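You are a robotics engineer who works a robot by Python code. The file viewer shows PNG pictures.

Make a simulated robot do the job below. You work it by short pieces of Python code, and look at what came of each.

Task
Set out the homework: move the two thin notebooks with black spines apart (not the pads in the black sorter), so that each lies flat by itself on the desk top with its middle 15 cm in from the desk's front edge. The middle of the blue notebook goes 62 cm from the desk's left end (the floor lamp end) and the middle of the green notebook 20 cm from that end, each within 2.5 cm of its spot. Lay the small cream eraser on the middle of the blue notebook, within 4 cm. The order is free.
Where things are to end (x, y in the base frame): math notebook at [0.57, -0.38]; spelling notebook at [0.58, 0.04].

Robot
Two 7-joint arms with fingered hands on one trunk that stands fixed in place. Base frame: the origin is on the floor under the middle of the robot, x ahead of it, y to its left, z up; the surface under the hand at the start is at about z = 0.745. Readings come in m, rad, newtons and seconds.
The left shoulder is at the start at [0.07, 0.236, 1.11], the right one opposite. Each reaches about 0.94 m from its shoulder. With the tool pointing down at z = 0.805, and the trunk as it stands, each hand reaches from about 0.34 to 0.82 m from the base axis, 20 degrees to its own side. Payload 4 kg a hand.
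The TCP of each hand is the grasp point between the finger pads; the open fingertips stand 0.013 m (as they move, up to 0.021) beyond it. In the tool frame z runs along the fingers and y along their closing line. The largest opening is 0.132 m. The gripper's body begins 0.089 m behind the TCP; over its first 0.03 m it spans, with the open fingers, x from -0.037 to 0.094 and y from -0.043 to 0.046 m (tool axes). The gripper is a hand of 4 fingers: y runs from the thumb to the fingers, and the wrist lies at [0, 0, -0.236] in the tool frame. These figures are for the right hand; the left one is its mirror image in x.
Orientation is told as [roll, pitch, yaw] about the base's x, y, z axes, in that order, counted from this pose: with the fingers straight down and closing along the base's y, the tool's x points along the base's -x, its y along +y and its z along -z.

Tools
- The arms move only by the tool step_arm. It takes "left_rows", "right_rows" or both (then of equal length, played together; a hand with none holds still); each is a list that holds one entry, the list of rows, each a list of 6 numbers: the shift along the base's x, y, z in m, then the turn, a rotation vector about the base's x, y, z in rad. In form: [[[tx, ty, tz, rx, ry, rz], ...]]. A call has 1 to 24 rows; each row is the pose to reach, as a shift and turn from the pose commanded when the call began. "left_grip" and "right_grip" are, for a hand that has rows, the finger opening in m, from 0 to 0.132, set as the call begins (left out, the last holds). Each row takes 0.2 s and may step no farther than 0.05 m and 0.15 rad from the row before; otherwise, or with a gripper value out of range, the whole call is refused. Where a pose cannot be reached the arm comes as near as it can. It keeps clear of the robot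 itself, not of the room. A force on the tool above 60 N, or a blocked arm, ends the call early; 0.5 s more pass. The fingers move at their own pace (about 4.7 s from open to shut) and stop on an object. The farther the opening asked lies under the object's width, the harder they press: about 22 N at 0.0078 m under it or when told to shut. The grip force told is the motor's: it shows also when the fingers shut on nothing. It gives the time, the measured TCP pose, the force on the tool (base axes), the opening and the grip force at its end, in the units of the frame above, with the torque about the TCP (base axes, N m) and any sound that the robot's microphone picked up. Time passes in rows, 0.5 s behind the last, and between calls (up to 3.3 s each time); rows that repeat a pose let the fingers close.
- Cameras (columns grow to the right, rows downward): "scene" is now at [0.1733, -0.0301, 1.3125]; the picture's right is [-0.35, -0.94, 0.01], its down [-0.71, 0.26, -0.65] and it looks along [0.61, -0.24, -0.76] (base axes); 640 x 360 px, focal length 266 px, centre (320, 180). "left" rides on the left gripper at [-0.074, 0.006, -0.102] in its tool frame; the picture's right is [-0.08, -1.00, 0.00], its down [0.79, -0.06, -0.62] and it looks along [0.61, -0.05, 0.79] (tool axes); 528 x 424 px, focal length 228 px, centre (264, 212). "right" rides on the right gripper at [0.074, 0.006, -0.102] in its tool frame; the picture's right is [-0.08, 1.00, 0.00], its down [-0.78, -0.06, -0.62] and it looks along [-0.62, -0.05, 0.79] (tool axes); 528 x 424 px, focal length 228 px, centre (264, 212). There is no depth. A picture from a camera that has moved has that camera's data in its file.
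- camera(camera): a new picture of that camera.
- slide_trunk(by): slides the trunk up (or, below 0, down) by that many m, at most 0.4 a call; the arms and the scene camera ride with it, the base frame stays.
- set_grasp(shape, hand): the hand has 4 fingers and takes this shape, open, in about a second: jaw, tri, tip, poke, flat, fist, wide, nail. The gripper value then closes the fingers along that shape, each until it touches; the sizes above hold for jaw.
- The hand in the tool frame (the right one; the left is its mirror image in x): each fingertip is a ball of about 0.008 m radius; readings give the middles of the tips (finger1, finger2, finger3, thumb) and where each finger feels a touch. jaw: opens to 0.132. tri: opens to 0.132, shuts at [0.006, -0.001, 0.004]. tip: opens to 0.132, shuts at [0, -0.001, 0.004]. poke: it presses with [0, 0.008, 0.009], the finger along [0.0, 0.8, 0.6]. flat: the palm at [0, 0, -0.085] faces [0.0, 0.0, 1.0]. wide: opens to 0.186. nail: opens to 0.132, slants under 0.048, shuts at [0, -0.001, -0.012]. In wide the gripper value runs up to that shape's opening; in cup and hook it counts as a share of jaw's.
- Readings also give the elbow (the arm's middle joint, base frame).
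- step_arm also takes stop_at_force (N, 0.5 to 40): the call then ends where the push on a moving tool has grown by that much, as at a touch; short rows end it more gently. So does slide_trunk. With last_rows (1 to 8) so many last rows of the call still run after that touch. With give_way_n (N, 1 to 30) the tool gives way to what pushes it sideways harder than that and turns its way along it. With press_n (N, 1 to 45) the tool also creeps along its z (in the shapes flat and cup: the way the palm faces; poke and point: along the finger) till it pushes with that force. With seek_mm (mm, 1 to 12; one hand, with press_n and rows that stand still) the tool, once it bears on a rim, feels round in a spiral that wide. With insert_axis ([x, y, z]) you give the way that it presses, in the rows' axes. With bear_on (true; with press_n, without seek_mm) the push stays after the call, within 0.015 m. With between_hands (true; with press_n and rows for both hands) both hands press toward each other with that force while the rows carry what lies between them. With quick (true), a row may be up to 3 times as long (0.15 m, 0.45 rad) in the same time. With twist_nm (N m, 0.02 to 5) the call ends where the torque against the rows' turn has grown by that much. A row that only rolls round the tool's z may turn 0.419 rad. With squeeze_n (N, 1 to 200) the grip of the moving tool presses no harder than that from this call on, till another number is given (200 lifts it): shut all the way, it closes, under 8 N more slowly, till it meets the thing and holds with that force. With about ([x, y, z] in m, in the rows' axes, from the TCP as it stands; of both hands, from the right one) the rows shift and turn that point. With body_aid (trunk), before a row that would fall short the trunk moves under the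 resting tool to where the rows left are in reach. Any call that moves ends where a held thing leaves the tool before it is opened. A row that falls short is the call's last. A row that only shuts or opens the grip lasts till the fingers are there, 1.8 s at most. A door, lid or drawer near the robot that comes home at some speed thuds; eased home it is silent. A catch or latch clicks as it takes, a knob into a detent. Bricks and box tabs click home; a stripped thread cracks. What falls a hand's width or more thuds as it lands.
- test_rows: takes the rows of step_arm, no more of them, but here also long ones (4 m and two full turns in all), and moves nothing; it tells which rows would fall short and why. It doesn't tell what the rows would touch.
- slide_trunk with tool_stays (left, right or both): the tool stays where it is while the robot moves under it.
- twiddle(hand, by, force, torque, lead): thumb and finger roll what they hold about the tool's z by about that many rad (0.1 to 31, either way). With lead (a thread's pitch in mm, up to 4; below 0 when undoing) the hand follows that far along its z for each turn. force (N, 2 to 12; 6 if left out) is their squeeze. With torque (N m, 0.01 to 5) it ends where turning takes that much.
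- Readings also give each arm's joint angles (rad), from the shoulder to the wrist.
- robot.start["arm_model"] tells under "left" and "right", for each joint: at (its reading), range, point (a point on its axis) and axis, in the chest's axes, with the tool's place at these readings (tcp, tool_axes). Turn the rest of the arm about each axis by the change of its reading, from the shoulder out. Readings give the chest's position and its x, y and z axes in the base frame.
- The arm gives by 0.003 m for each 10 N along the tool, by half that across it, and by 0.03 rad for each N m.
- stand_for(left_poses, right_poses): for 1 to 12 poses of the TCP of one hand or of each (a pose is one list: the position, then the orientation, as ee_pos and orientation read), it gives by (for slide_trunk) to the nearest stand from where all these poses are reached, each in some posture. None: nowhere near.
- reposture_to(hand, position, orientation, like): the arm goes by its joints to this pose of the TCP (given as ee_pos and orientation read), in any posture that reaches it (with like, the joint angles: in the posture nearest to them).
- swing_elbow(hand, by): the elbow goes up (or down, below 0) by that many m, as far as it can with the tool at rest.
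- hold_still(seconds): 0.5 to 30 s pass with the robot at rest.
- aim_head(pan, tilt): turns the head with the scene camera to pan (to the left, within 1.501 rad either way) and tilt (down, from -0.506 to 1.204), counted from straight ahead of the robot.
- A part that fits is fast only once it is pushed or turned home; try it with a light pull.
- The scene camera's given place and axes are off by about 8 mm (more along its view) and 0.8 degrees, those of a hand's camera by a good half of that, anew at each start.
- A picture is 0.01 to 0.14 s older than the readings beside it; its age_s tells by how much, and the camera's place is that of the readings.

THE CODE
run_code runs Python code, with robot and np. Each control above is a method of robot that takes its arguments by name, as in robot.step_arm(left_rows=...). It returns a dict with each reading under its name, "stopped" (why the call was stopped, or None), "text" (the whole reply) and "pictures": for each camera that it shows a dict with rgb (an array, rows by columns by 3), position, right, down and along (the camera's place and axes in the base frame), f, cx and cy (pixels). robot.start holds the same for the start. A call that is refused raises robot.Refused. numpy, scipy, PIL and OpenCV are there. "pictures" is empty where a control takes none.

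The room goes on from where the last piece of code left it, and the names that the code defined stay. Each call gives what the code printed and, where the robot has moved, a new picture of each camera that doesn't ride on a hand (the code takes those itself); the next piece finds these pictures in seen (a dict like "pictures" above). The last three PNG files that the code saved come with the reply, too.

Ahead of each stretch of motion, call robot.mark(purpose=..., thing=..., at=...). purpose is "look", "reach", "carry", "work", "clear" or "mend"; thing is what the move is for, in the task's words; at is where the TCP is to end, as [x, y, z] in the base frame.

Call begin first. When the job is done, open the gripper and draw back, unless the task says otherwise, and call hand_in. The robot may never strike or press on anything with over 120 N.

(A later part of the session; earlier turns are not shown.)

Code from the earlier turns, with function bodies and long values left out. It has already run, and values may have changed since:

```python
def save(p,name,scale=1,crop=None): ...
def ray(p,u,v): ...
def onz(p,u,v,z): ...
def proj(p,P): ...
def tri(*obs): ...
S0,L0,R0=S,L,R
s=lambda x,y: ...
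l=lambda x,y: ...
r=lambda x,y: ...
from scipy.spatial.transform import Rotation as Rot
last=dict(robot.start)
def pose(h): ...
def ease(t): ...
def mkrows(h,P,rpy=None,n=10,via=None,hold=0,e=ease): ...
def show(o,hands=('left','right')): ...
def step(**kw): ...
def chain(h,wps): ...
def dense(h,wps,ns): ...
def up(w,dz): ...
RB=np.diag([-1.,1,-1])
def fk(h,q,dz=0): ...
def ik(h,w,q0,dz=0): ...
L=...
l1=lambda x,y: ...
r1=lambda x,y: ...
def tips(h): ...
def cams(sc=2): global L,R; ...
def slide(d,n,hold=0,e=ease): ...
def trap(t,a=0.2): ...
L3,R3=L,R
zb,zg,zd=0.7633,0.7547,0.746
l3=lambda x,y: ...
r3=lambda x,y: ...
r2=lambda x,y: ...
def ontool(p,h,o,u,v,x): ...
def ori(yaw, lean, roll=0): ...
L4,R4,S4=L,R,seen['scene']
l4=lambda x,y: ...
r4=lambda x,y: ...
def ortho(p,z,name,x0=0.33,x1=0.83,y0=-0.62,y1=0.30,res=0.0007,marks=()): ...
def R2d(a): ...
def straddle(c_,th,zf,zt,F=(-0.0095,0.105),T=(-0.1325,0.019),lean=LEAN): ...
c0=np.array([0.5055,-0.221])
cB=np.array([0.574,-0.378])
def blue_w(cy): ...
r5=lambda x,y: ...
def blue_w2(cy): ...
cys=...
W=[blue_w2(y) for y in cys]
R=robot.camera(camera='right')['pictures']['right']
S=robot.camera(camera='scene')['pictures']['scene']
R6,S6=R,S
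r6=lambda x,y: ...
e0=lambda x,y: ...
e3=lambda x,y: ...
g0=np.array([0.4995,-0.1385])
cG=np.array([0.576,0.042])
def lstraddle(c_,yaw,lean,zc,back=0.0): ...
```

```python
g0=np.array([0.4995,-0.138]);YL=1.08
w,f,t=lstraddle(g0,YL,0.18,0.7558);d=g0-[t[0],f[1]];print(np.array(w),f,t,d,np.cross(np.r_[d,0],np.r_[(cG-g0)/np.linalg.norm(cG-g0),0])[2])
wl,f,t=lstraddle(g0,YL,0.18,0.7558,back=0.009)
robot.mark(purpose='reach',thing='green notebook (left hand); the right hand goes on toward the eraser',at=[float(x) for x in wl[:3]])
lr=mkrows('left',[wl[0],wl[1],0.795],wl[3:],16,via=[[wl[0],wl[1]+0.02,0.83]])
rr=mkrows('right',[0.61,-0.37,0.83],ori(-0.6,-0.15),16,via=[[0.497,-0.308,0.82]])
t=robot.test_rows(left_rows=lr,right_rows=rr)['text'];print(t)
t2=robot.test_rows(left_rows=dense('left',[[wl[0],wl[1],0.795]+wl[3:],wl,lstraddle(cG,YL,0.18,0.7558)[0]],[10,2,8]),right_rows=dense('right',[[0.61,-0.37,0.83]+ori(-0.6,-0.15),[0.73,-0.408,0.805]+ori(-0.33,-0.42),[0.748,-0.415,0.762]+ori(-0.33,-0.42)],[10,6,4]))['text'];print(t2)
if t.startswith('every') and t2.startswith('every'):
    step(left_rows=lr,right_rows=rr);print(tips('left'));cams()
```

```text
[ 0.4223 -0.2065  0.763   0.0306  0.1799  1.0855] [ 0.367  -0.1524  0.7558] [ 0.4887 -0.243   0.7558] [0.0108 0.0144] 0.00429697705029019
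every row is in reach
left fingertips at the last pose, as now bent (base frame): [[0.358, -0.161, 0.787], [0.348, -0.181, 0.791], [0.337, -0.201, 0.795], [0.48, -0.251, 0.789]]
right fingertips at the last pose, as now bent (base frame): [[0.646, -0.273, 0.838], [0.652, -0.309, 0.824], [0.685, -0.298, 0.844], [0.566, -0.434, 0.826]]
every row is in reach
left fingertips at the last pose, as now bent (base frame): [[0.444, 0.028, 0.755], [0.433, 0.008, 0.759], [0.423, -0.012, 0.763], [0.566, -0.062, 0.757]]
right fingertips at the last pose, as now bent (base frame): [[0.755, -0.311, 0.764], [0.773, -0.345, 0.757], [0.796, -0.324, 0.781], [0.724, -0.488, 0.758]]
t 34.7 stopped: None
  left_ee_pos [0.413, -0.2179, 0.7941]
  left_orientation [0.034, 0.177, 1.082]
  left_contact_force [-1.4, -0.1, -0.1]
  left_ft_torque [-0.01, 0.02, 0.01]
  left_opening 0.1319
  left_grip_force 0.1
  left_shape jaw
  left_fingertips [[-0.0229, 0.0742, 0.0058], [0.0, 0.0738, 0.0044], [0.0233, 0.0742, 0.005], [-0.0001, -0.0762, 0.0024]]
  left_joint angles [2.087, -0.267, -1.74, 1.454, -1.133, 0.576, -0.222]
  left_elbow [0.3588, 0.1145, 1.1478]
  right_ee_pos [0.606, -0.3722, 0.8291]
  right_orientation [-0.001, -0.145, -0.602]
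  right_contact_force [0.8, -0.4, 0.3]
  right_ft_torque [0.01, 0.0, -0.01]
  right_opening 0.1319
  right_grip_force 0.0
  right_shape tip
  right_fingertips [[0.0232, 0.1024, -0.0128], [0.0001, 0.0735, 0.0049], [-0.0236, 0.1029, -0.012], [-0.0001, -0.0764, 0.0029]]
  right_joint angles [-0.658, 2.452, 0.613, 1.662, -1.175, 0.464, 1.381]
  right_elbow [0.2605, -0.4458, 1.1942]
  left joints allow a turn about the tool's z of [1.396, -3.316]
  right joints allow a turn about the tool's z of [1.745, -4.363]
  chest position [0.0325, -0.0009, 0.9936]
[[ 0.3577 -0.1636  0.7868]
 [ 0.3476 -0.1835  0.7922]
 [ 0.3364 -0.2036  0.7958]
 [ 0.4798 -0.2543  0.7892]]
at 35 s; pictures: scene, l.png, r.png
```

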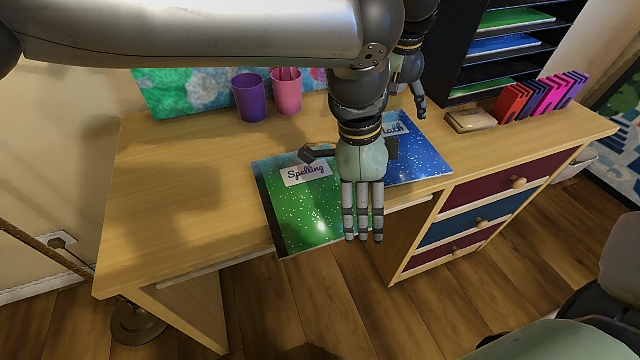

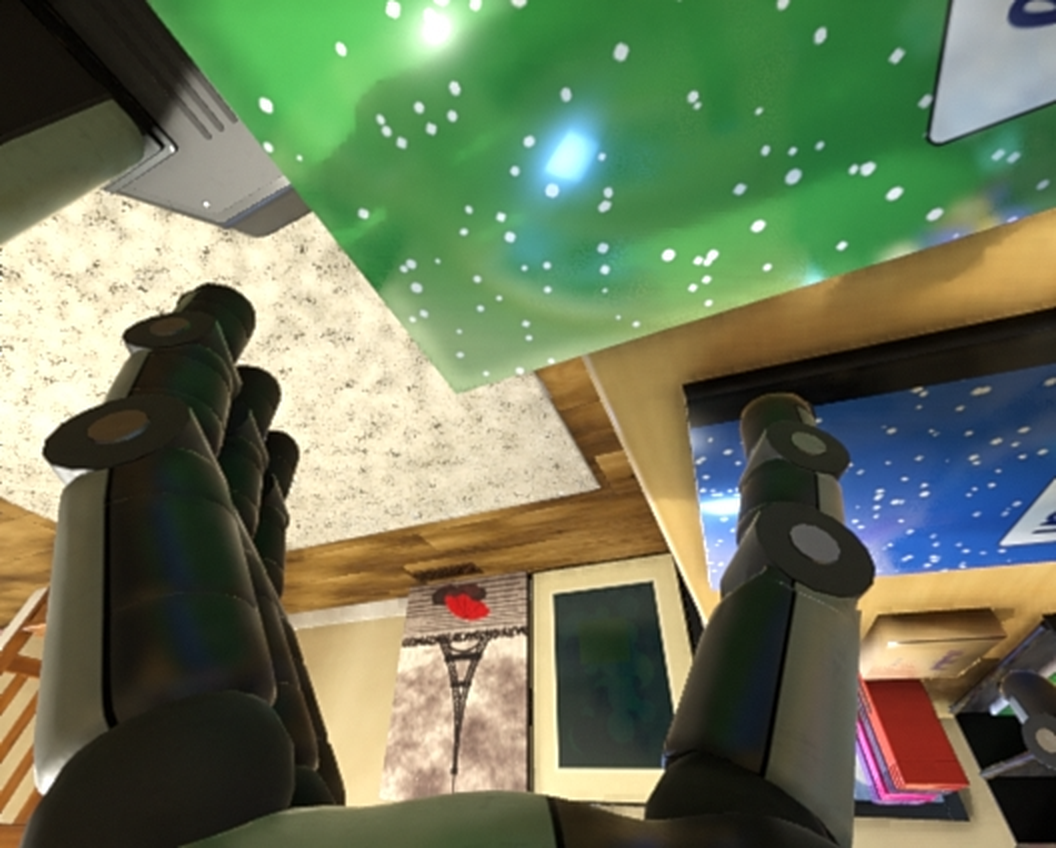

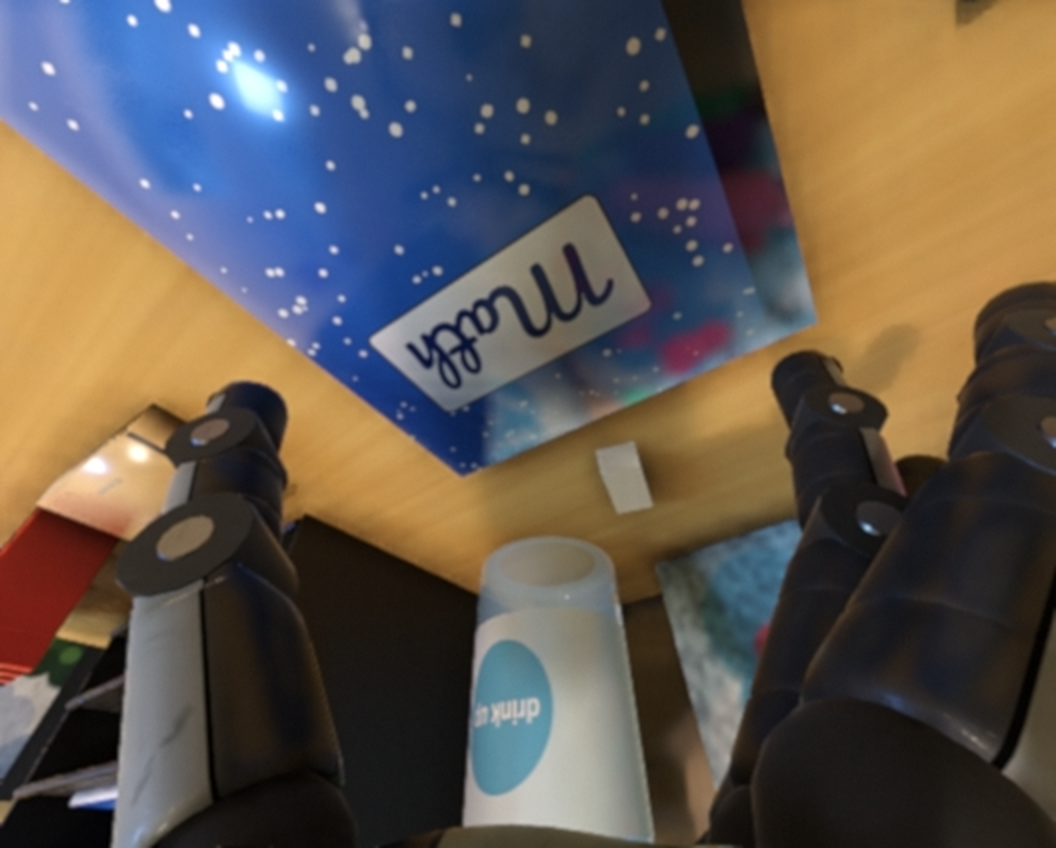

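```python
L7,R7=L,R;l7=lambda x,y:(L7,x/2,y/2);r7=lambda x,y:(R7,x/2,y/2)
for n_,o_,z in [('gNR',l7(457,394),zg),('g near',l7(150,0),zg),('g right',l7(830,280),zg),('b left',l7(850,350),zd),('bNL',l7(685,397),zg),('bFL',r7(817,322),zg),('bFR',r7(463,477),zg),('er NL bottom',r7(634,442),zd),('er NR bottom',r7(595,451),zd),('bottle',r7(548,536),zd)]:
    print(n_,onz(*o_,z))
gy=onz(*l7(830,280),zg)[1];by=onz(*l7(850,350),zd)[1];gx=onz(*l7(150,0),zg)[0]
assert gy>-0.242 and by<-0.267 and gx>0.37
lr=mkrows('left',[wl[0],wl[1]-0.001,wl[2]],wl[3:],12)
rr=mkrows('right',[0.728,-0.408,0.805],ori(-0.33,-0.42),12,via=[[0.69,-0.397,0.83]])
t=robot.test_rows(left_rows=lr,right_rows=rr)['text'];print(t)
if t.startswith('every'):
    step(left_rows=lr,right_rows=rr,right_grip=0.05);print(tips('left'));print(tips('right'));cams()
```

```text
gNR [ 0.3729 -0.2382  0.7547]
g near [ 0.3717 -0.1145  0.7547]
g right [ 0.501  -0.238   0.7547]
b left [ 0.5116 -0.278   0.746 ]
bNL [ 0.4535 -0.2715  0.7547]
bFL [ 0.7025 -0.2916  0.7547]
bFR [ 0.6835 -0.4832  0.7547]
er NL bottom [ 0.7304 -0.3937  0.746 ]
er NR bottom [ 0.7227 -0.4152  0.746 ]
bottle [ 0.7822 -0.4948  0.746 ]
every row is in reach
left fingertips at the last pose, as now bent (base frame): [[0.358, -0.16, 0.756], [0.348, -0.18, 0.76], [0.337, -0.2, 0.764], [0.481, -0.25, 0.758]]
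right fingertips at the last pose, as now bent (base frame): [[0.739, -0.301, 0.807], [0.757, -0.337, 0.801], [0.78, -0.314, 0.825], [0.707, -0.479, 0.803]]
t 38.2 stopped: None
  left_ee_pos [0.4147, -0.2141, 0.7626]
  left_orientation [0.031, 0.178, 1.088]
  left_contact_force [0.3, -0.5, 0.6]
  left_ft_torque [0.01, 0.03, 0.04]
  left_opening 0.1319
  left_grip_force 0.2
  left_shape jaw
  left_fingertips [[-0.0229, 0.0742, 0.0058], [0.0, 0.0738, 0.0044], [0.0233, 0.0742, 0.005], [-0.0001, -0.0762, 0.0024]]
  left_joint angles [2.03, -0.257, -1.77, 1.489, -1.107, 0.51, -0.206]
  left_elbow [0.3688, 0.1165, 1.1284]
  right_ee_pos [0.7303, -0.4096, 0.803]
  right_orientation [-0.006, -0.421, -0.33]
  right_contact_force [0.0, 0.4, -0.4]
  right_ft_torque [-0.02, 0.0, 0.01]
  right_opening 0.0501
  right_grip_force 0.0
  right_shape tip
  right_fingertips [[0.023, 0.1014, -0.0095], [0.0003, 0.0335, 0.005], [-0.0234, 0.1028, -0.011], [-0.0002, -0.0352, 0.0033]]
  right_joint angles [-0.845, 2.487, 0.62, 1.421, -0.935, 0.236, 1.054]
  right_elbow [0.3012, -0.4347, 1.1613]
  left joints allow a turn about the tool's z of [1.571, -3.316]
  right joints allow a turn about the tool's z of [2.094, -4.014]
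  chest position [0.0319, -0.0008, 0.9931]
[[ 0.359  -0.1602  0.7551]
 [ 0.3491 -0.1801  0.7605]
 [ 0.338  -0.2003  0.7641]
 [ 0.4817 -0.2501  0.7579]]
[[ 0.7399 -0.3056  0.8017]
 [ 0.7429 -0.3785  0.7981]
 [ 0.7798 -0.3178  0.822 ]
 [ 0.7203 -0.4434  0.8003]]
at 38 s; pictures: scene, l.png, r.png
```

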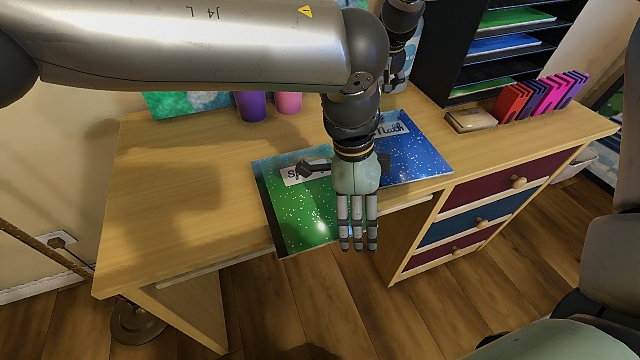

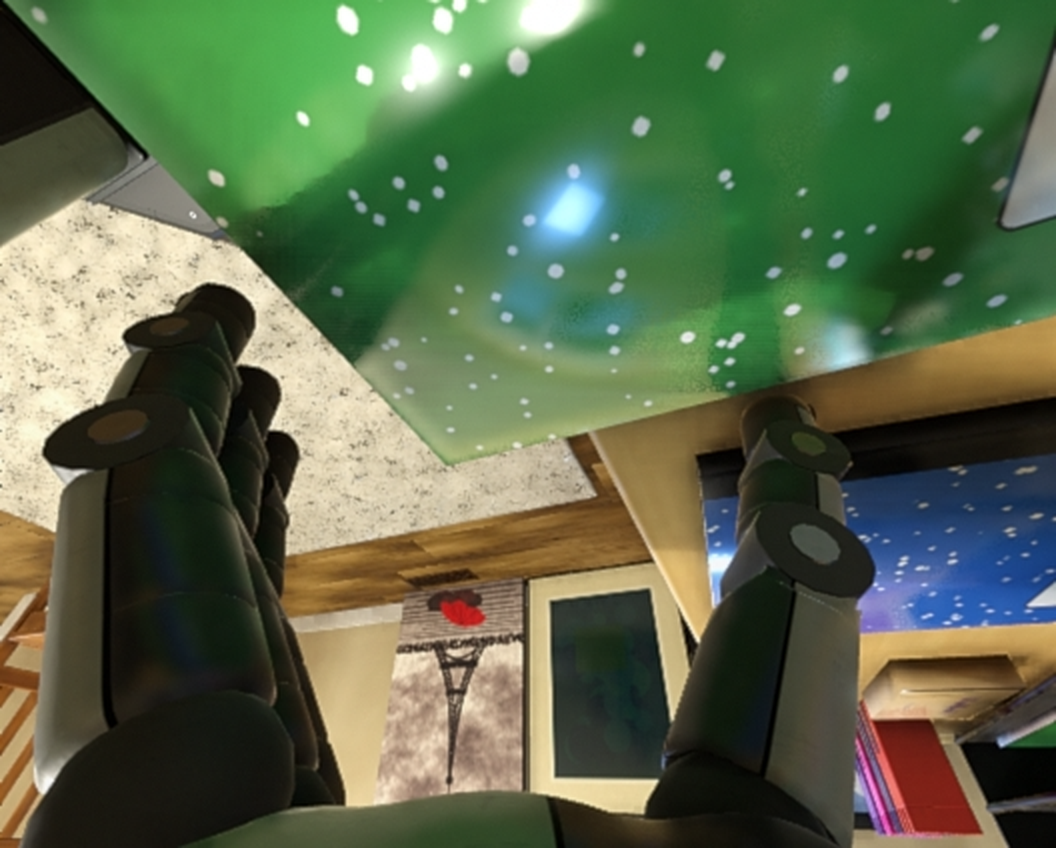

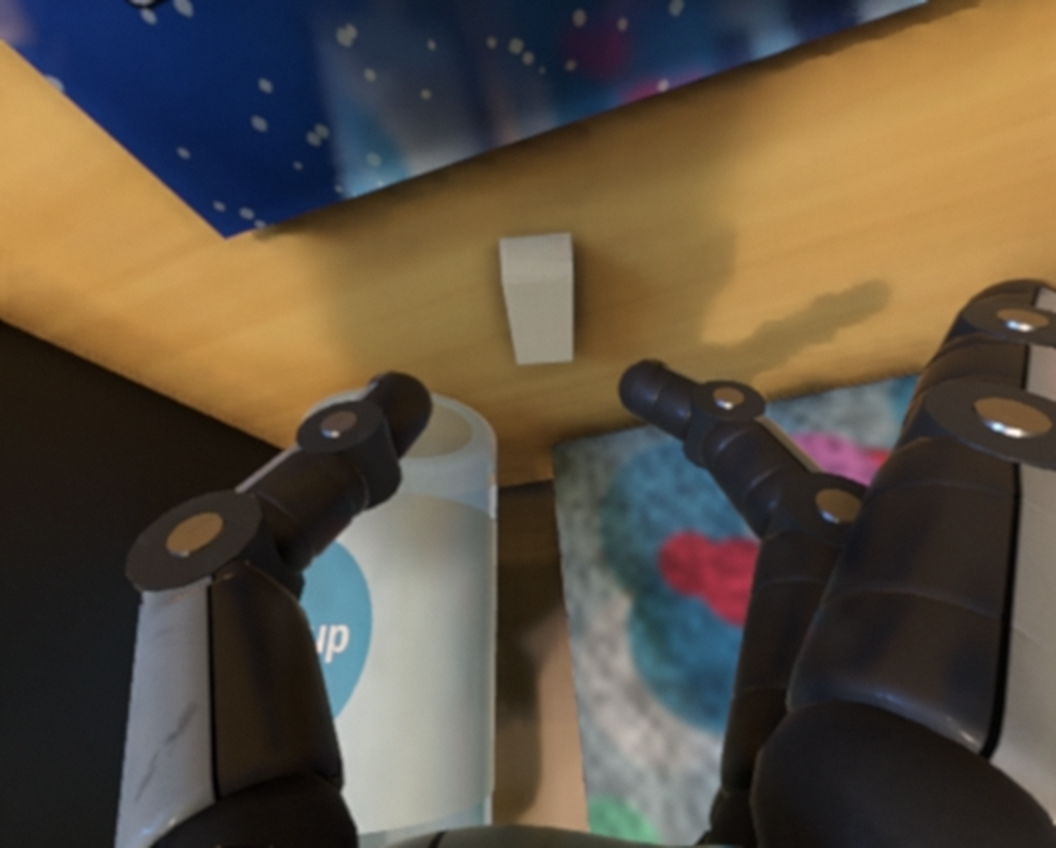

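```python
R8=R
we,f,t=lstraddle(cG,YL,0.18,0.7562)
robot.mark(purpose='carry',thing='green notebook',at=[float(x) for x in we[:3]])
p0=pose('left')[0]
pts=np.array([p0,p0+[0.006,0.006,0.0008],we[:3]]);sl=np.r_[0,np.cumsum(np.linalg.norm(np.diff(pts,axis=0),axis=1))]
n=24
W=[[np.interp(sl[-1]*trap((i+1)/n),sl,pts[:,k]) for k in range(3)]+we[3:] for i in range(n)]
t=robot.test_rows(left_rows=chain('left',W))['text'];print(t)
if t.startswith('every'):
    step(left_rows=chain('left',W),stop_at_force=12);print(tips('left'))
    L=robot.camera(camera='left')['pictures']['left'];save(L,'l.png',2)
    S=robot.camera(camera='scene')['pictures']['scene'];ortho(S,zg,'o.png',marks=[cB,cG])
```

```text
every row is in reach
left fingertips at the last pose, as now bent (base frame): [[0.442, 0.028, 0.756], [0.432, 0.008, 0.761], [0.421, -0.012, 0.765], [0.565, -0.062, 0.759]]
t 47.4 stopped: None
  left_ee_pos [0.4982, -0.0265, 0.7638]
  left_orientation [0.025, 0.185, 1.084]
  left_contact_force [-1.0, -1.5, 2.8]
  left_ft_torque [-0.03, -0.05, -0.07]
  left_opening 0.131
  left_grip_force 0.0
  left_shape jaw
  left_fingertips [[-0.0226, 0.075, 0.0046], [0.0, 0.0738, 0.0044], [0.0233, 0.0742, 0.005], [-0.0001, -0.0762, 0.0024]]
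  left_touch [[-0.0272, 0.0694, 0.0077], None, None, [-0.006, -0.0731, 0.007]]
  left_joint angles [2.075, 0.222, -1.932, 1.759, -1.07, 0.515, -0.463]
  left_elbow [0.3784, 0.2847, 1.1476]
  left joints allow a turn about the tool's z of [2.793, -3.665]
  chest position [0.0327, -0.0, 0.9949]
[[ 0.442   0.0278  0.757 ]
 [ 0.4327  0.0076  0.7613]
 [ 0.4215 -0.0125  0.765 ]
 [ 0.5651 -0.0627  0.7596]]
at 47 s; pictures: scene, l.png, o.png
```

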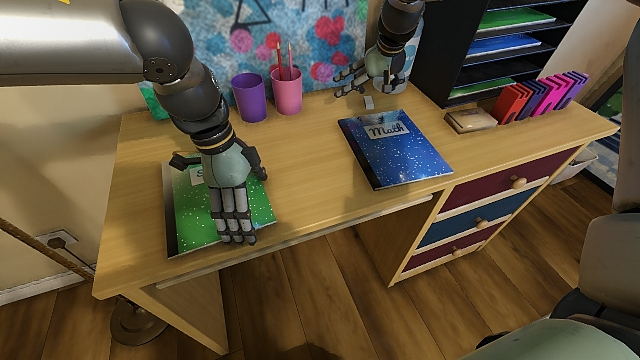

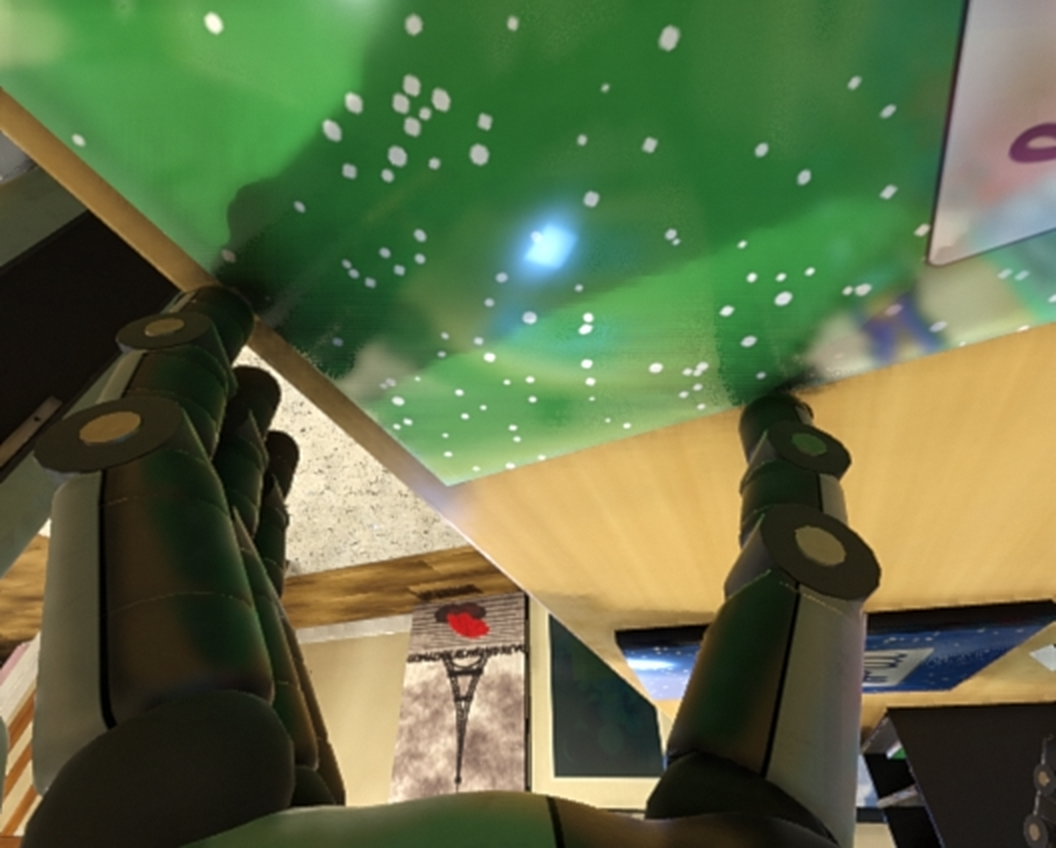

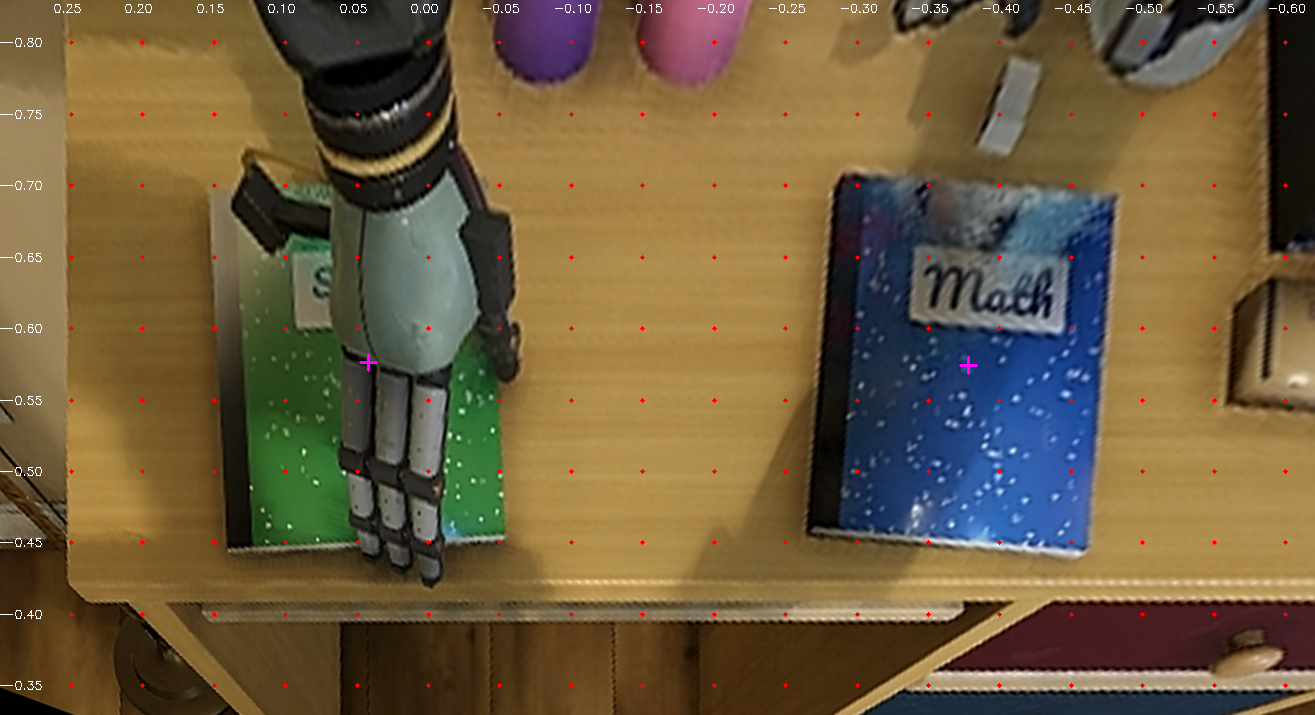

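```python
L9=L;l9=lambda x,y:(L9,x/2,y/2);r8=lambda x,y:(R8,x/2,y/2)
a=onz(*l9(447,486),zg);b=onz(*l9(1050,324),zg);th=np.arctan2(b[1]-a[1],b[0]-a[0]);print(a,b,th,'green centre',a[:2]+R2d(th)@[0.1245,0.097])
print(onz(*r8(499,238),zd),onz(*r8(571,233),zd))
print(tri(r8(574,361),e0(412,592)),tri(r8(574,361),e3(548,778)),tri(r8(574,361),r7(654,506)))
for z in (0.760,0.763,0.766):
    E=np.array([onz(*r8(*p),z) for p in [(574,276),(574,361),(516,365),(502,281)]]);print(E,E.mean(0))
print(onz(*r8(224,239),zg),onz(*r8(930,3),zg))
```

```text
[ 0.4471 -0.0629  0.7547] [ 0.6232 -0.0544  0.7547] 0.04828602169919396 green centre [0.5668 0.04  ]
[ 0.7179 -0.4134  0.746 ] [ 0.7256 -0.3919  0.746 ]
(array([ 0.7894, -0.4118,  0.7476]), [array([0.1, 0.1]), array([-0. , -0.1])]) (array([ 0.7629, -0.4051,  0.7666]), [array([-0.6, -0.3]), array([0.3, 0.2])]) (array([ 0.766 , -0.405 ,  0.7657]), [array([0.8, 0.9]), array([-0.6, -0.5])])
[[ 0.7297 -0.3933  0.76  ]
 [ 0.7724 -0.4072  0.76  ]
 [ 0.7651 -0.4291  0.76  ]
 [ 0.7223 -0.4144  0.76  ]] [ 0.7474 -0.411   0.76  ]
[[ 0.7268 -0.3926  0.763 ]
 [ 0.7683 -0.4061  0.763 ]
 [ 0.7612 -0.4274  0.763 ]
 [ 0.7197 -0.4131  0.763 ]] [ 0.744  -0.4098  0.763 ]
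[[ 0.724  -0.3919  0.766 ]
 [ 0.7642 -0.405   0.766 ]
 [ 0.7573 -0.4257  0.766 ]
 [ 0.717  -0.4118  0.766 ]] [ 0.7406 -0.4086  0.766 ]
[ 0.6789 -0.4826  0.7547] [ 0.6966 -0.3099  0.7547]
at 47 s; pictures: none, as the robot has not moved
```

```python
robot.mark(purpose='reach',thing='cream eraser (the left hand draws back)',at=[0.741,-0.408,0.762])
lr=mkrows('left',[0.43,0.17,0.89],ori(0.8,0.0),14,via=[[0.485,-0.045,0.85]])
rr=mkrows('right',[0.741,-0.408,0.7622],ori(-0.325,-0.42),12,hold=2)
t=robot.test_rows(left_rows=lr,right_rows=rr)['text'];print(t)
if t.startswith('every'):
    o=step(left_rows=lr,right_rows=rr,right_grip=0.042);print(tips('right'))
    R=robot.camera(camera='right')['pictures']['right'];save(R,'r.png',2)
```

```text
every row is in reach
left fingertips at the last pose, as now bent (base frame): [[0.392, 0.239, 0.885], [0.376, 0.222, 0.885], [0.36, 0.205, 0.885], [0.484, 0.118, 0.887]]
right fingertips at the last pose, as now bent (base frame): [[0.749, -0.303, 0.763], [0.754, -0.376, 0.758], [0.789, -0.314, 0.784], [0.731, -0.44, 0.76]]
t 51.3 stopped: None
  left_ee_pos [0.431, 0.1721, 0.8906]
  left_orientation [0.003, 0.0, 0.803]
  left_contact_force [0.0, 0.3, -0.3]
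  left_ft_torque [0.03, 0.0, -0.01]
  left_opening 0.1319
  left_grip_force 0.0
  left_shape jaw
  left_fingertips [[-0.0229, 0.0736, 0.0059], [0.0, 0.0738, 0.0044], [0.0233, 0.0742, 0.005], [0.0004, -0.0762, 0.0042]]
  left_joint angles [2.606, 0.646, -2.058, 2.201, -1.253, 0.723, -0.864]
  left_elbow [0.2345, 0.4202, 1.2347]
  right_ee_pos [0.7396, -0.4064, 0.7633]
  right_orientation [0.0, -0.42, -0.326]
  right_contact_force [-0.1, 0.6, 0.2]
  right_ft_torque [0.0, 0.0, -0.01]
  right_opening 0.0425
  right_grip_force 0.0
  right_shape tip
  right_fingertips [[0.0226, 0.1026, -0.0111], [-0.0008, 0.0293, 0.0048], [-0.0229, 0.1031, -0.0132], [-0.0001, -0.0303, 0.0029]]
  right_joint angles [-0.944, 2.482, 0.644, 1.384, -0.885, 0.19, 1.044]
  right_elbow [0.3161, -0.435, 1.1373]
  left joints allow a turn about the tool's z of [2.094, -3.84]
  right joints allow a turn about the tool's z of [2.094, -4.014]
  chest position [0.0317, 0.0004, 0.9933]
[[ 0.7486 -0.3011  0.7642]
 [ 0.7515 -0.3795  0.7592]
 [ 0.7873 -0.3137  0.7847]
 [ 0.7311 -0.4355  0.7607]]
at 51 s; pictures: scene, r.png
```

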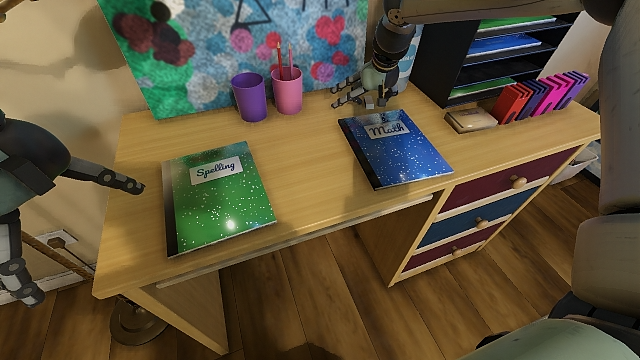

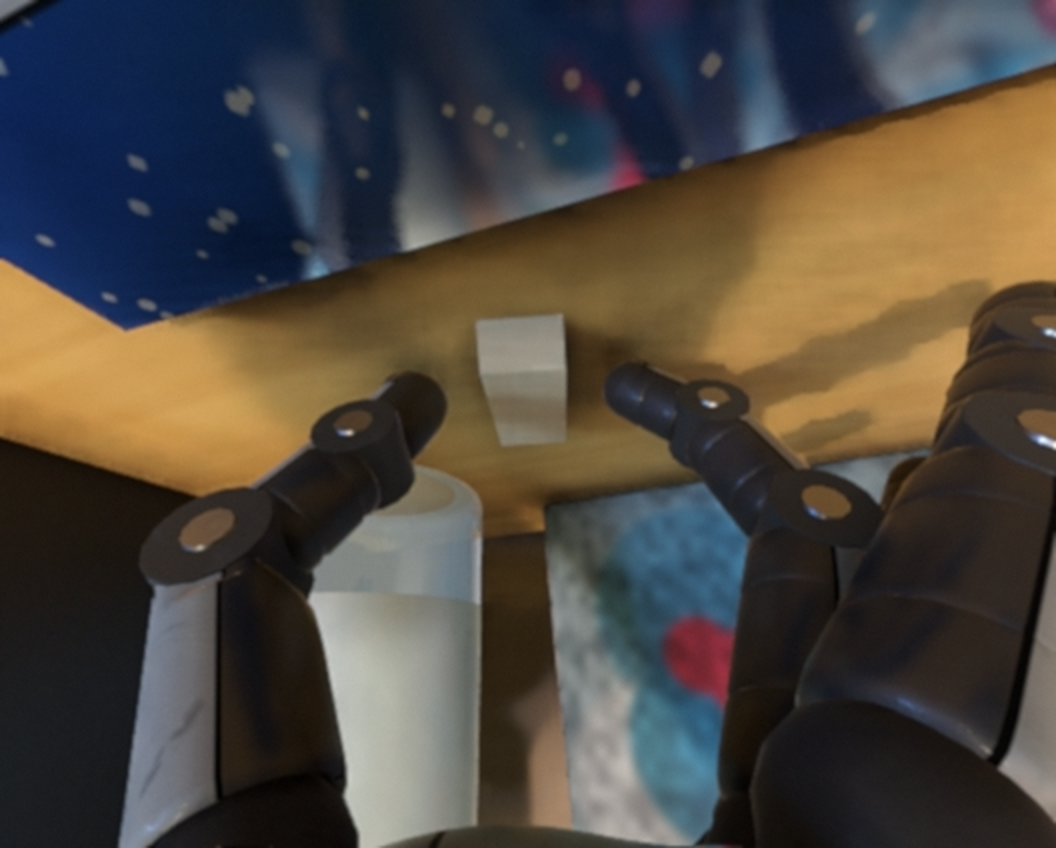

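```python
R10=R;r10=lambda x,y:(R10,x/2,y/2)
print(tri(r10(566,442),r8(574,361)),tri(r10(567,371),r8(574,276)),tri(r10(481,375),r8(502,281)),tri(r10(562,314),r8(571,233)))
o=step(right_rows=slide([0.0015,-0.0012,-0.0025,0,0,0],2,hold=6),right_grip=0.0,squeeze_n=9);print(tips('right'))
R=robot.camera(camera='right')['pictures']['right'];save(R,'r.png',2)
```

```text
(array([ 0.7718, -0.4071,  0.7604]), [array([0.1, 0. ]), array([-0.1, -0. ])]) (array([ 0.723 , -0.3914,  0.7671]), [array([-0.5,  0. ]), array([ 0.4, -0. ])]) (array([ 0.7185, -0.4116,  0.7649]), [array([-1.8, -0.3]), array([1.4, 0.3])]) (array([ 0.7191, -0.3902,  0.754 ]), [array([-0.2,  0. ]), array([ 0.1, -0. ])])
t 53.4 stopped: None
  right_ee_pos [0.7421, -0.4096, 0.76]
  right_orientation [0.0, -0.422, -0.326]
  right_contact_force [-0.1, -1.0, 0.5]
  right_mean force [0.05, -0.19, 0.11]
  right_ft_torque [-0.01, -0.01, -0.01]
  right_opening 0.0187
  right_grip_force 8.9
  right_shape tip
  right_fingertips [[0.0234, 0.0901, -0.0023], [0.0, 0.0148, 0.0042], [-0.0235, 0.0888, -0.002], [0.0004, -0.0198, 0.0035]]
  right_touch [None, [0.0007, 0.0093, 0.0049], None, [0.0005, -0.0131, 0.0052]]
  right_joint angles [-0.955, 2.484, 0.644, 1.372, -0.878, 0.192, 1.04]
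  right_elbow [0.3206, -0.4309, 1.1344]
  right joints allow a turn about the tool's z of [2.094, -4.014]
  chest position [0.0316, 0.0005, 0.9933]
[[ 0.7498 -0.3171  0.7525]
 [ 0.7485 -0.3961  0.7562]
 [ 0.7901 -0.3321  0.7714]
 [ 0.7368 -0.4287  0.7566]]
at 53 s; pictures: scene, r.png
```

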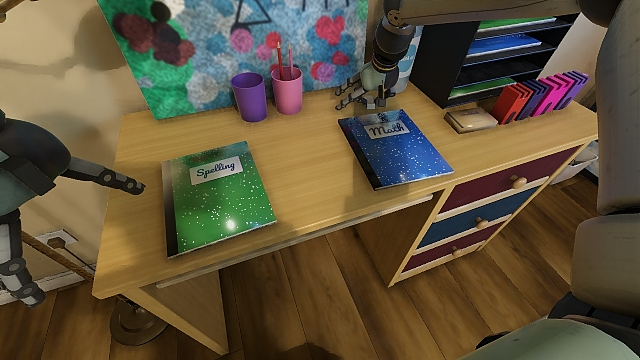

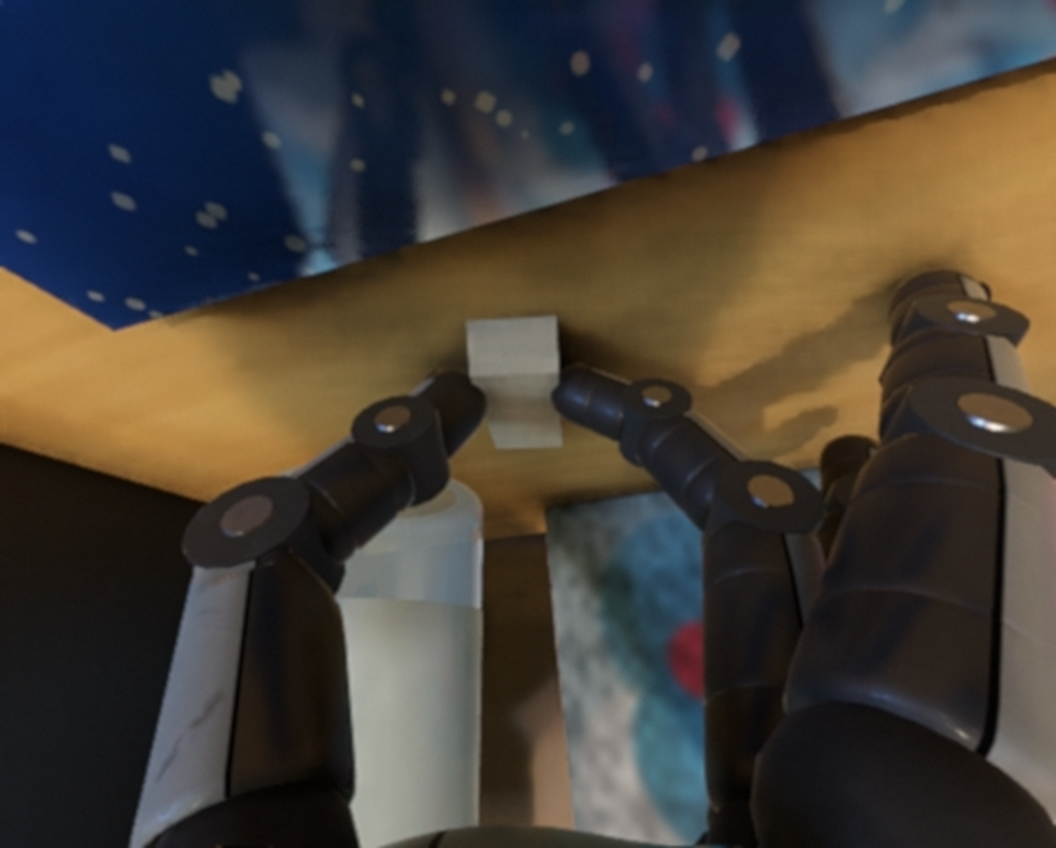

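```python
robot.mark(purpose='carry',thing='cream eraser',at=[0.573,-0.377,0.769])
rr=mkrows('right',[0.573,-0.377,0.7705],ori(-0.326,-0.422),18,via=[[0.735,-0.408,0.835],[0.573,-0.377,0.83]])
t=robot.test_rows(right_rows=rr)['text'];print(t)
if t.startswith('every'):
    o=step(right_rows=rr);print(tips('right'))
    R=robot.camera(camera='right')['pictures']['right'];save(R,'r.png',2)
```

```text
every row is in reach
right fingertips at the last pose, as now bent (base frame): [[0.581, -0.283, 0.764], [0.58, -0.362, 0.766], [0.621, -0.297, 0.782], [0.568, -0.395, 0.768]]
t 54.8 stopped: stopped in row 5 (right hand): the held thing left the tool; the commanded pose is now the measured one
  right_ee_pos [0.7284, -0.4056, 0.789]
  right_orientation [-0.001, -0.419, -0.32]
  right_contact_force [0.6, -0.2, -0.1]
  right_ft_torque [0.01, -0.02, 0.02]
  right_opening 0.002
  right_grip_force 0.1
  right_shape tip
  right_fingertips [[0.0227, 0.1026, -0.0123], [-0.0001, 0.0061, 0.005], [-0.0237, 0.1004, -0.0124], [-0.0004, -0.0123, 0.0035]]
  right_joint angles [-0.874, 2.464, 0.641, 1.435, -0.925, 0.204, 1.045]
  right_elbow [0.3022, -0.4383, 1.1537]
  right joints allow a turn about the tool's z of [2.094, -4.014]
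  chest position [0.0315, 0.0006, 0.9932]
  stopped in row 5 (right hand) the held thing left the tool; the commanded pose is now the measured one
[[ 0.7363 -0.3001  0.7909]
 [ 0.7323 -0.4005  0.7845]
 [ 0.7758 -0.3155  0.8099]
 [ 0.7262 -0.4178  0.786 ]]
at 55 s; pictures: scene, r.png
```

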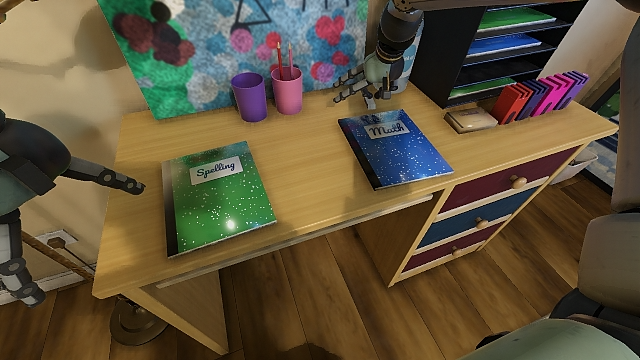

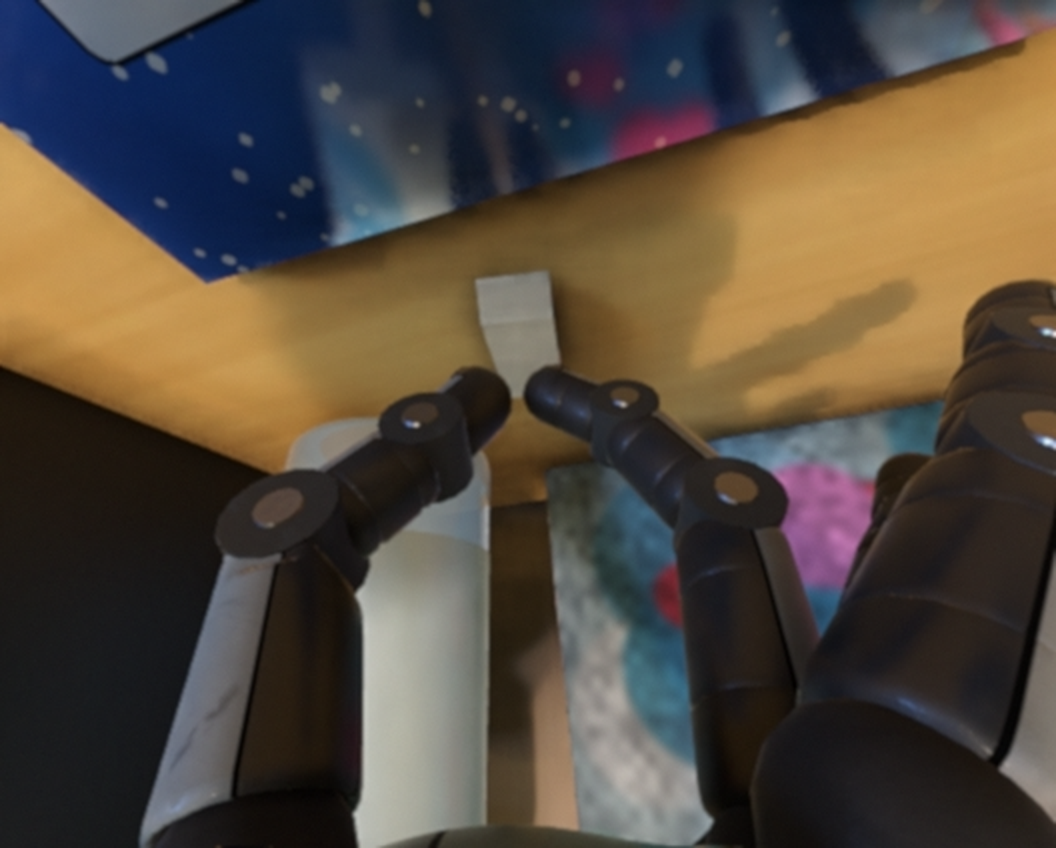

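```python
print(o['text'][:300]); print([k for k in o if 'sound' in k])
R11=R;r11=lambda x,y:(R11,x/2,y/2)
def height(ob,ot,z=zd):
    B=onz(*ob,z);a,d=ray(*ot);k=((B-a)[:2]@d[:2])/(d[:2]@d[:2]);return B,(a+k*d)
for ob,ot in [(r10(562,314),r10(567,371)),(r10(475,321),r10(481,375)),(r8(571,233),r8(574,276)),(r11(549,271),r11(554,318)),(r11(475,278),r11(481,324)),(e0(538,205),e0(525,325)),(e3(595,320),e3(560,528))]:
    print(height(ob,ot))
print('blue FR',tri(r8(224,239),r10(126,330),r11(206,282),r7(463,477),r6(667,811)))
print('NLb',tri(r8(571,233),r10(562,314),r7(634,442),e3(595,320),e0(538,205)))
print('FLt',tri(r8(574,361),r10(566,442),r7(654,506),e3(548,778),e0(412,592)))
save(R11,'r.png',10,(200,120,320,220))
save(seen['scene'],'s.png',16,(325,70,405,125))
```

```text
clock: 54.8
left_ee_pos: [0.431, 0.1721, 0.8906]
left_orientation: [0.002, 0.0, 0.803]
left_contact_force: [1.0, -0.9, -0.3]
left_ft_torque: [0.02, -0.01, 0.01]
left_opening: 0.1319
left_grip_force: 0.0
left_shape: jaw
left_fingertips: [[-0.0229, 0.0736, 0.0059], [0.0, 0.0738, 0.0044], [0.0233, 0.07
[]
(array([ 0.728 , -0.3926,  0.746 ]), array([ 0.728 , -0.3926,  0.7637]))
(array([ 0.721 , -0.4141,  0.746 ]), array([ 0.7219, -0.4125,  0.7628]))
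(array([ 0.7256, -0.3919,  0.746 ]), array([ 0.7255, -0.3923,  0.7644]))
(array([ 0.7236, -0.3955,  0.746 ]), array([ 0.7237, -0.3951,  0.7643]))
(array([ 0.717, -0.417,  0.746]), array([ 0.718 , -0.4152,  0.7638]))
(array([ 0.7269, -0.3946,  0.746 ]), array([ 0.7271, -0.3975,  0.7678]))
(array([ 0.7341, -0.3987,  0.746 ]), array([ 0.7347, -0.3972,  0.7606]))
blue FR (array([ 0.6779, -0.4763,  0.7602]), [array([3.5, 1.6]), array([-4.9,  0.8]), array([-2.7,  1.5]), array([ 0.4, -0.8]), array([ 0. , -1.7])])
NLb (array([ 0.7234, -0.3925,  0.7506]), [array([-1.5,  2.8]), array([-2.2,  1.4]), array([-1.5, -0.6]), array([ 1.3, -0.7]), array([1.3, 0. ])])
FLt (array([ 0.7772, -0.4099,  0.7588]), [array([-1.4,  2.8]), array([-1.5,  1.8]), array([-1. ,  0.1]), array([ 2.1, -1.9]), array([ 0.9, -0.5])])
at 55 s; pictures: r.png, s.png
```

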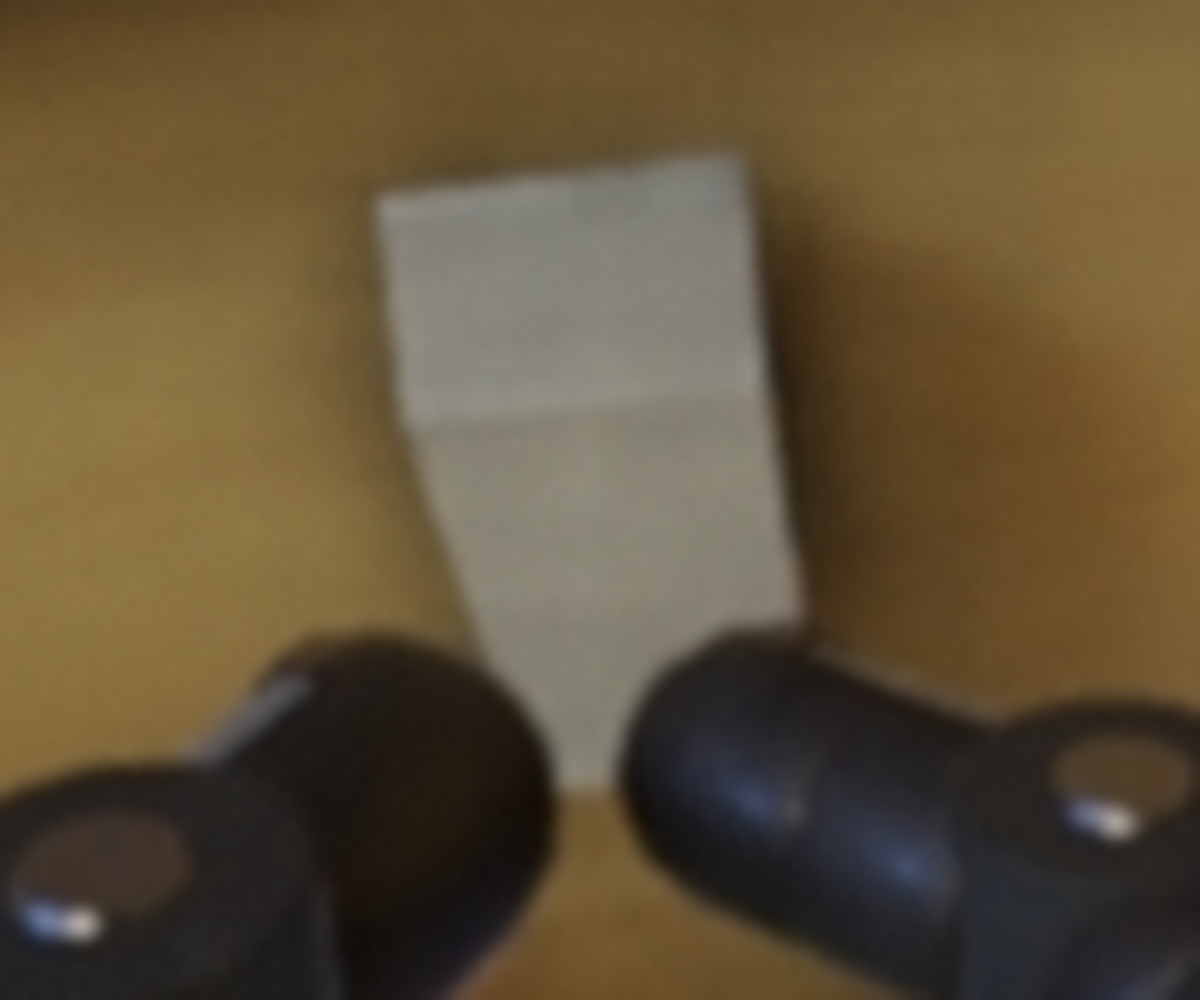

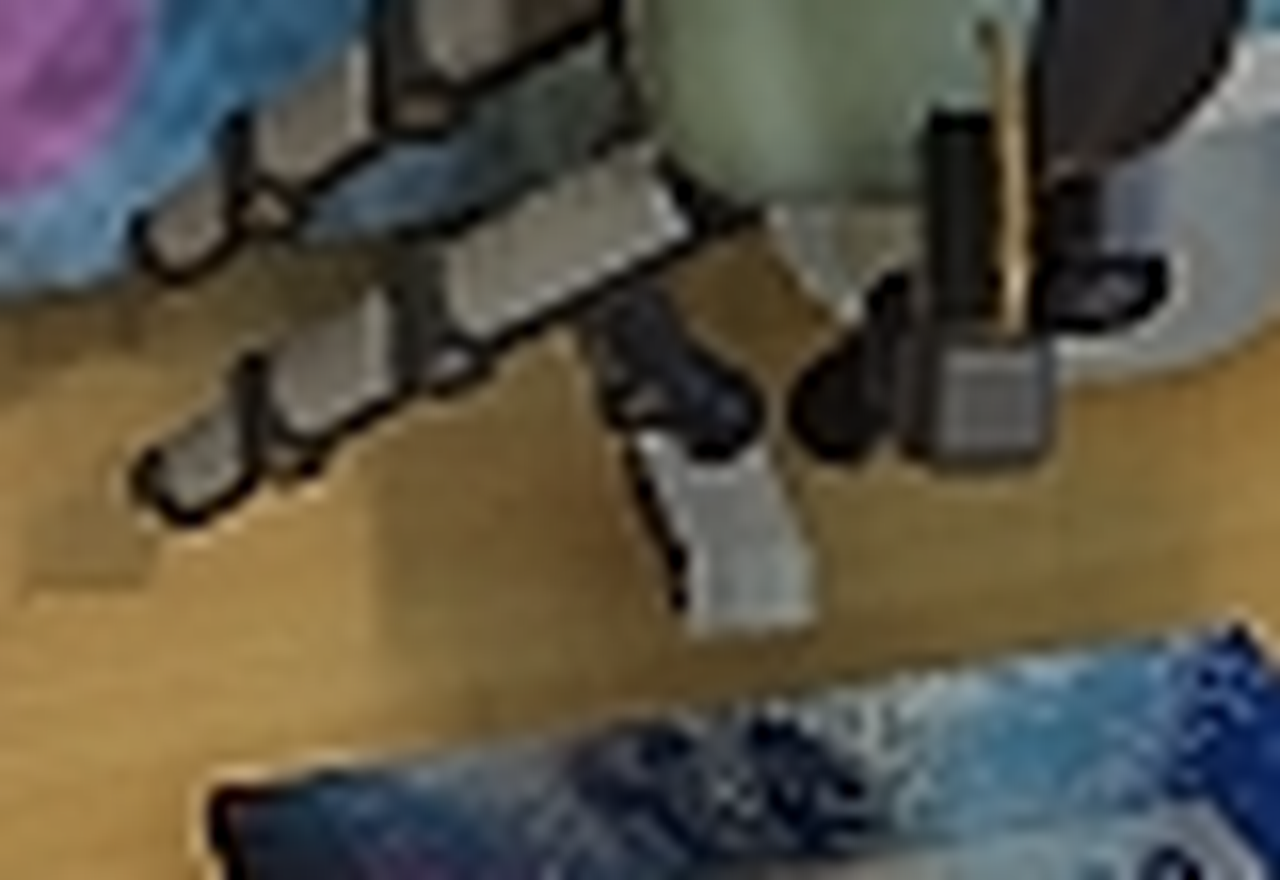

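```python
a=onz(*r11(549,271),zd);b=onz(*r11(475,278),zd);d=a-b;print('yaw',np.arctan2(-d[0],d[1]),(a+b)/2)
E=np.array([onz(R11,200+x/10,120+y/10,0.757) for x,y in [(770,392),(806,620),(408,425),(490,665),(590,790)]]);print(E)
print(np.arctan2(*(E[1]-E[0])[1::-1]),np.arctan2(*(E[3]-E[2])[1::-1]))
ye=-0.29;ce=(a+b)[:2]/2+0.027*np.array([np.cos(ye),np.sin(ye)]);print(ce)
for pit in (-0.28,-0.32,-0.36,-0.4):
    print(pit,robot.test_rows(right_rows=dense('right',[[ce[0],ce[1],0.775]+ori(ye,pit,0.04),[ce[0]+0.003,ce[1],0.748]+ori(ye,pit,0.04),[ce[0],ce[1],0.785]+ori(ye,pit,0.04)],[6,4,4]))['text'].split('\n')[0][:140])
robot.mark(purpose='mend',thing='cream eraser: grip it anew, lower',at=[float(ce[0]),float(ce[1]),0.752])
o=robot.set_grasp(shape='nail',hand='right');last.update(o);show(o,['right'])
```

```text
yaw -0.2974033554437549 [ 0.7203 -0.4063  0.746 ]
[[ 0.7319 -0.3976  0.757 ]
 [ 0.7555 -0.4032  0.757 ]
 [ 0.7255 -0.419   0.757 ]
 [ 0.7511 -0.4258  0.757 ]
 [ 0.77   -0.4262  0.757 ]]
-0.23586269026810838 -0.2570355449239255
[ 0.7461 -0.414 ]
-0.28 right hand would fall short: row 6, 7, 8, 9, 10, 11, 12, 13, 14 (row 6: joint 1, 2 at its end (1 is at the shoulder); short by 0.005 m and 0
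-0.32 right hand would fall short: row 10 (row 10: joint 1, 2 at its end (1 is at the shoulder); short by 0.007 m and 0.0 rad; another posture of 
-0.36 every row is in reach
-0.4 every row is in reach
t 55.7 stopped: None
  right_ee_pos [0.7286, -0.4053, 0.7893]
  right_orientation [-0.003, -0.419, -0.32]
  right_contact_force [-0.7, -0.5, 0.7]
  right_ft_torque [0.03, 0.01, -0.02]
  right_opening 0.1319
  right_grip_force 0.0
  right_shape nail
  right_fingertips [[0.0227, 0.1026, -0.0123], [0.0005, 0.0707, 0.0069], [-0.0225, 0.1026, -0.0123], [0.0003, -0.0694, 0.0059]]
  right_joint angles [-0.874, 2.464, 0.641, 1.435, -0.927, 0.206, 1.045]
  right_elbow [0.305, -0.4392, 1.1488]
  chest position [0.0316, 0.0005, 0.9933]
at 56 s; pictures: scene
```

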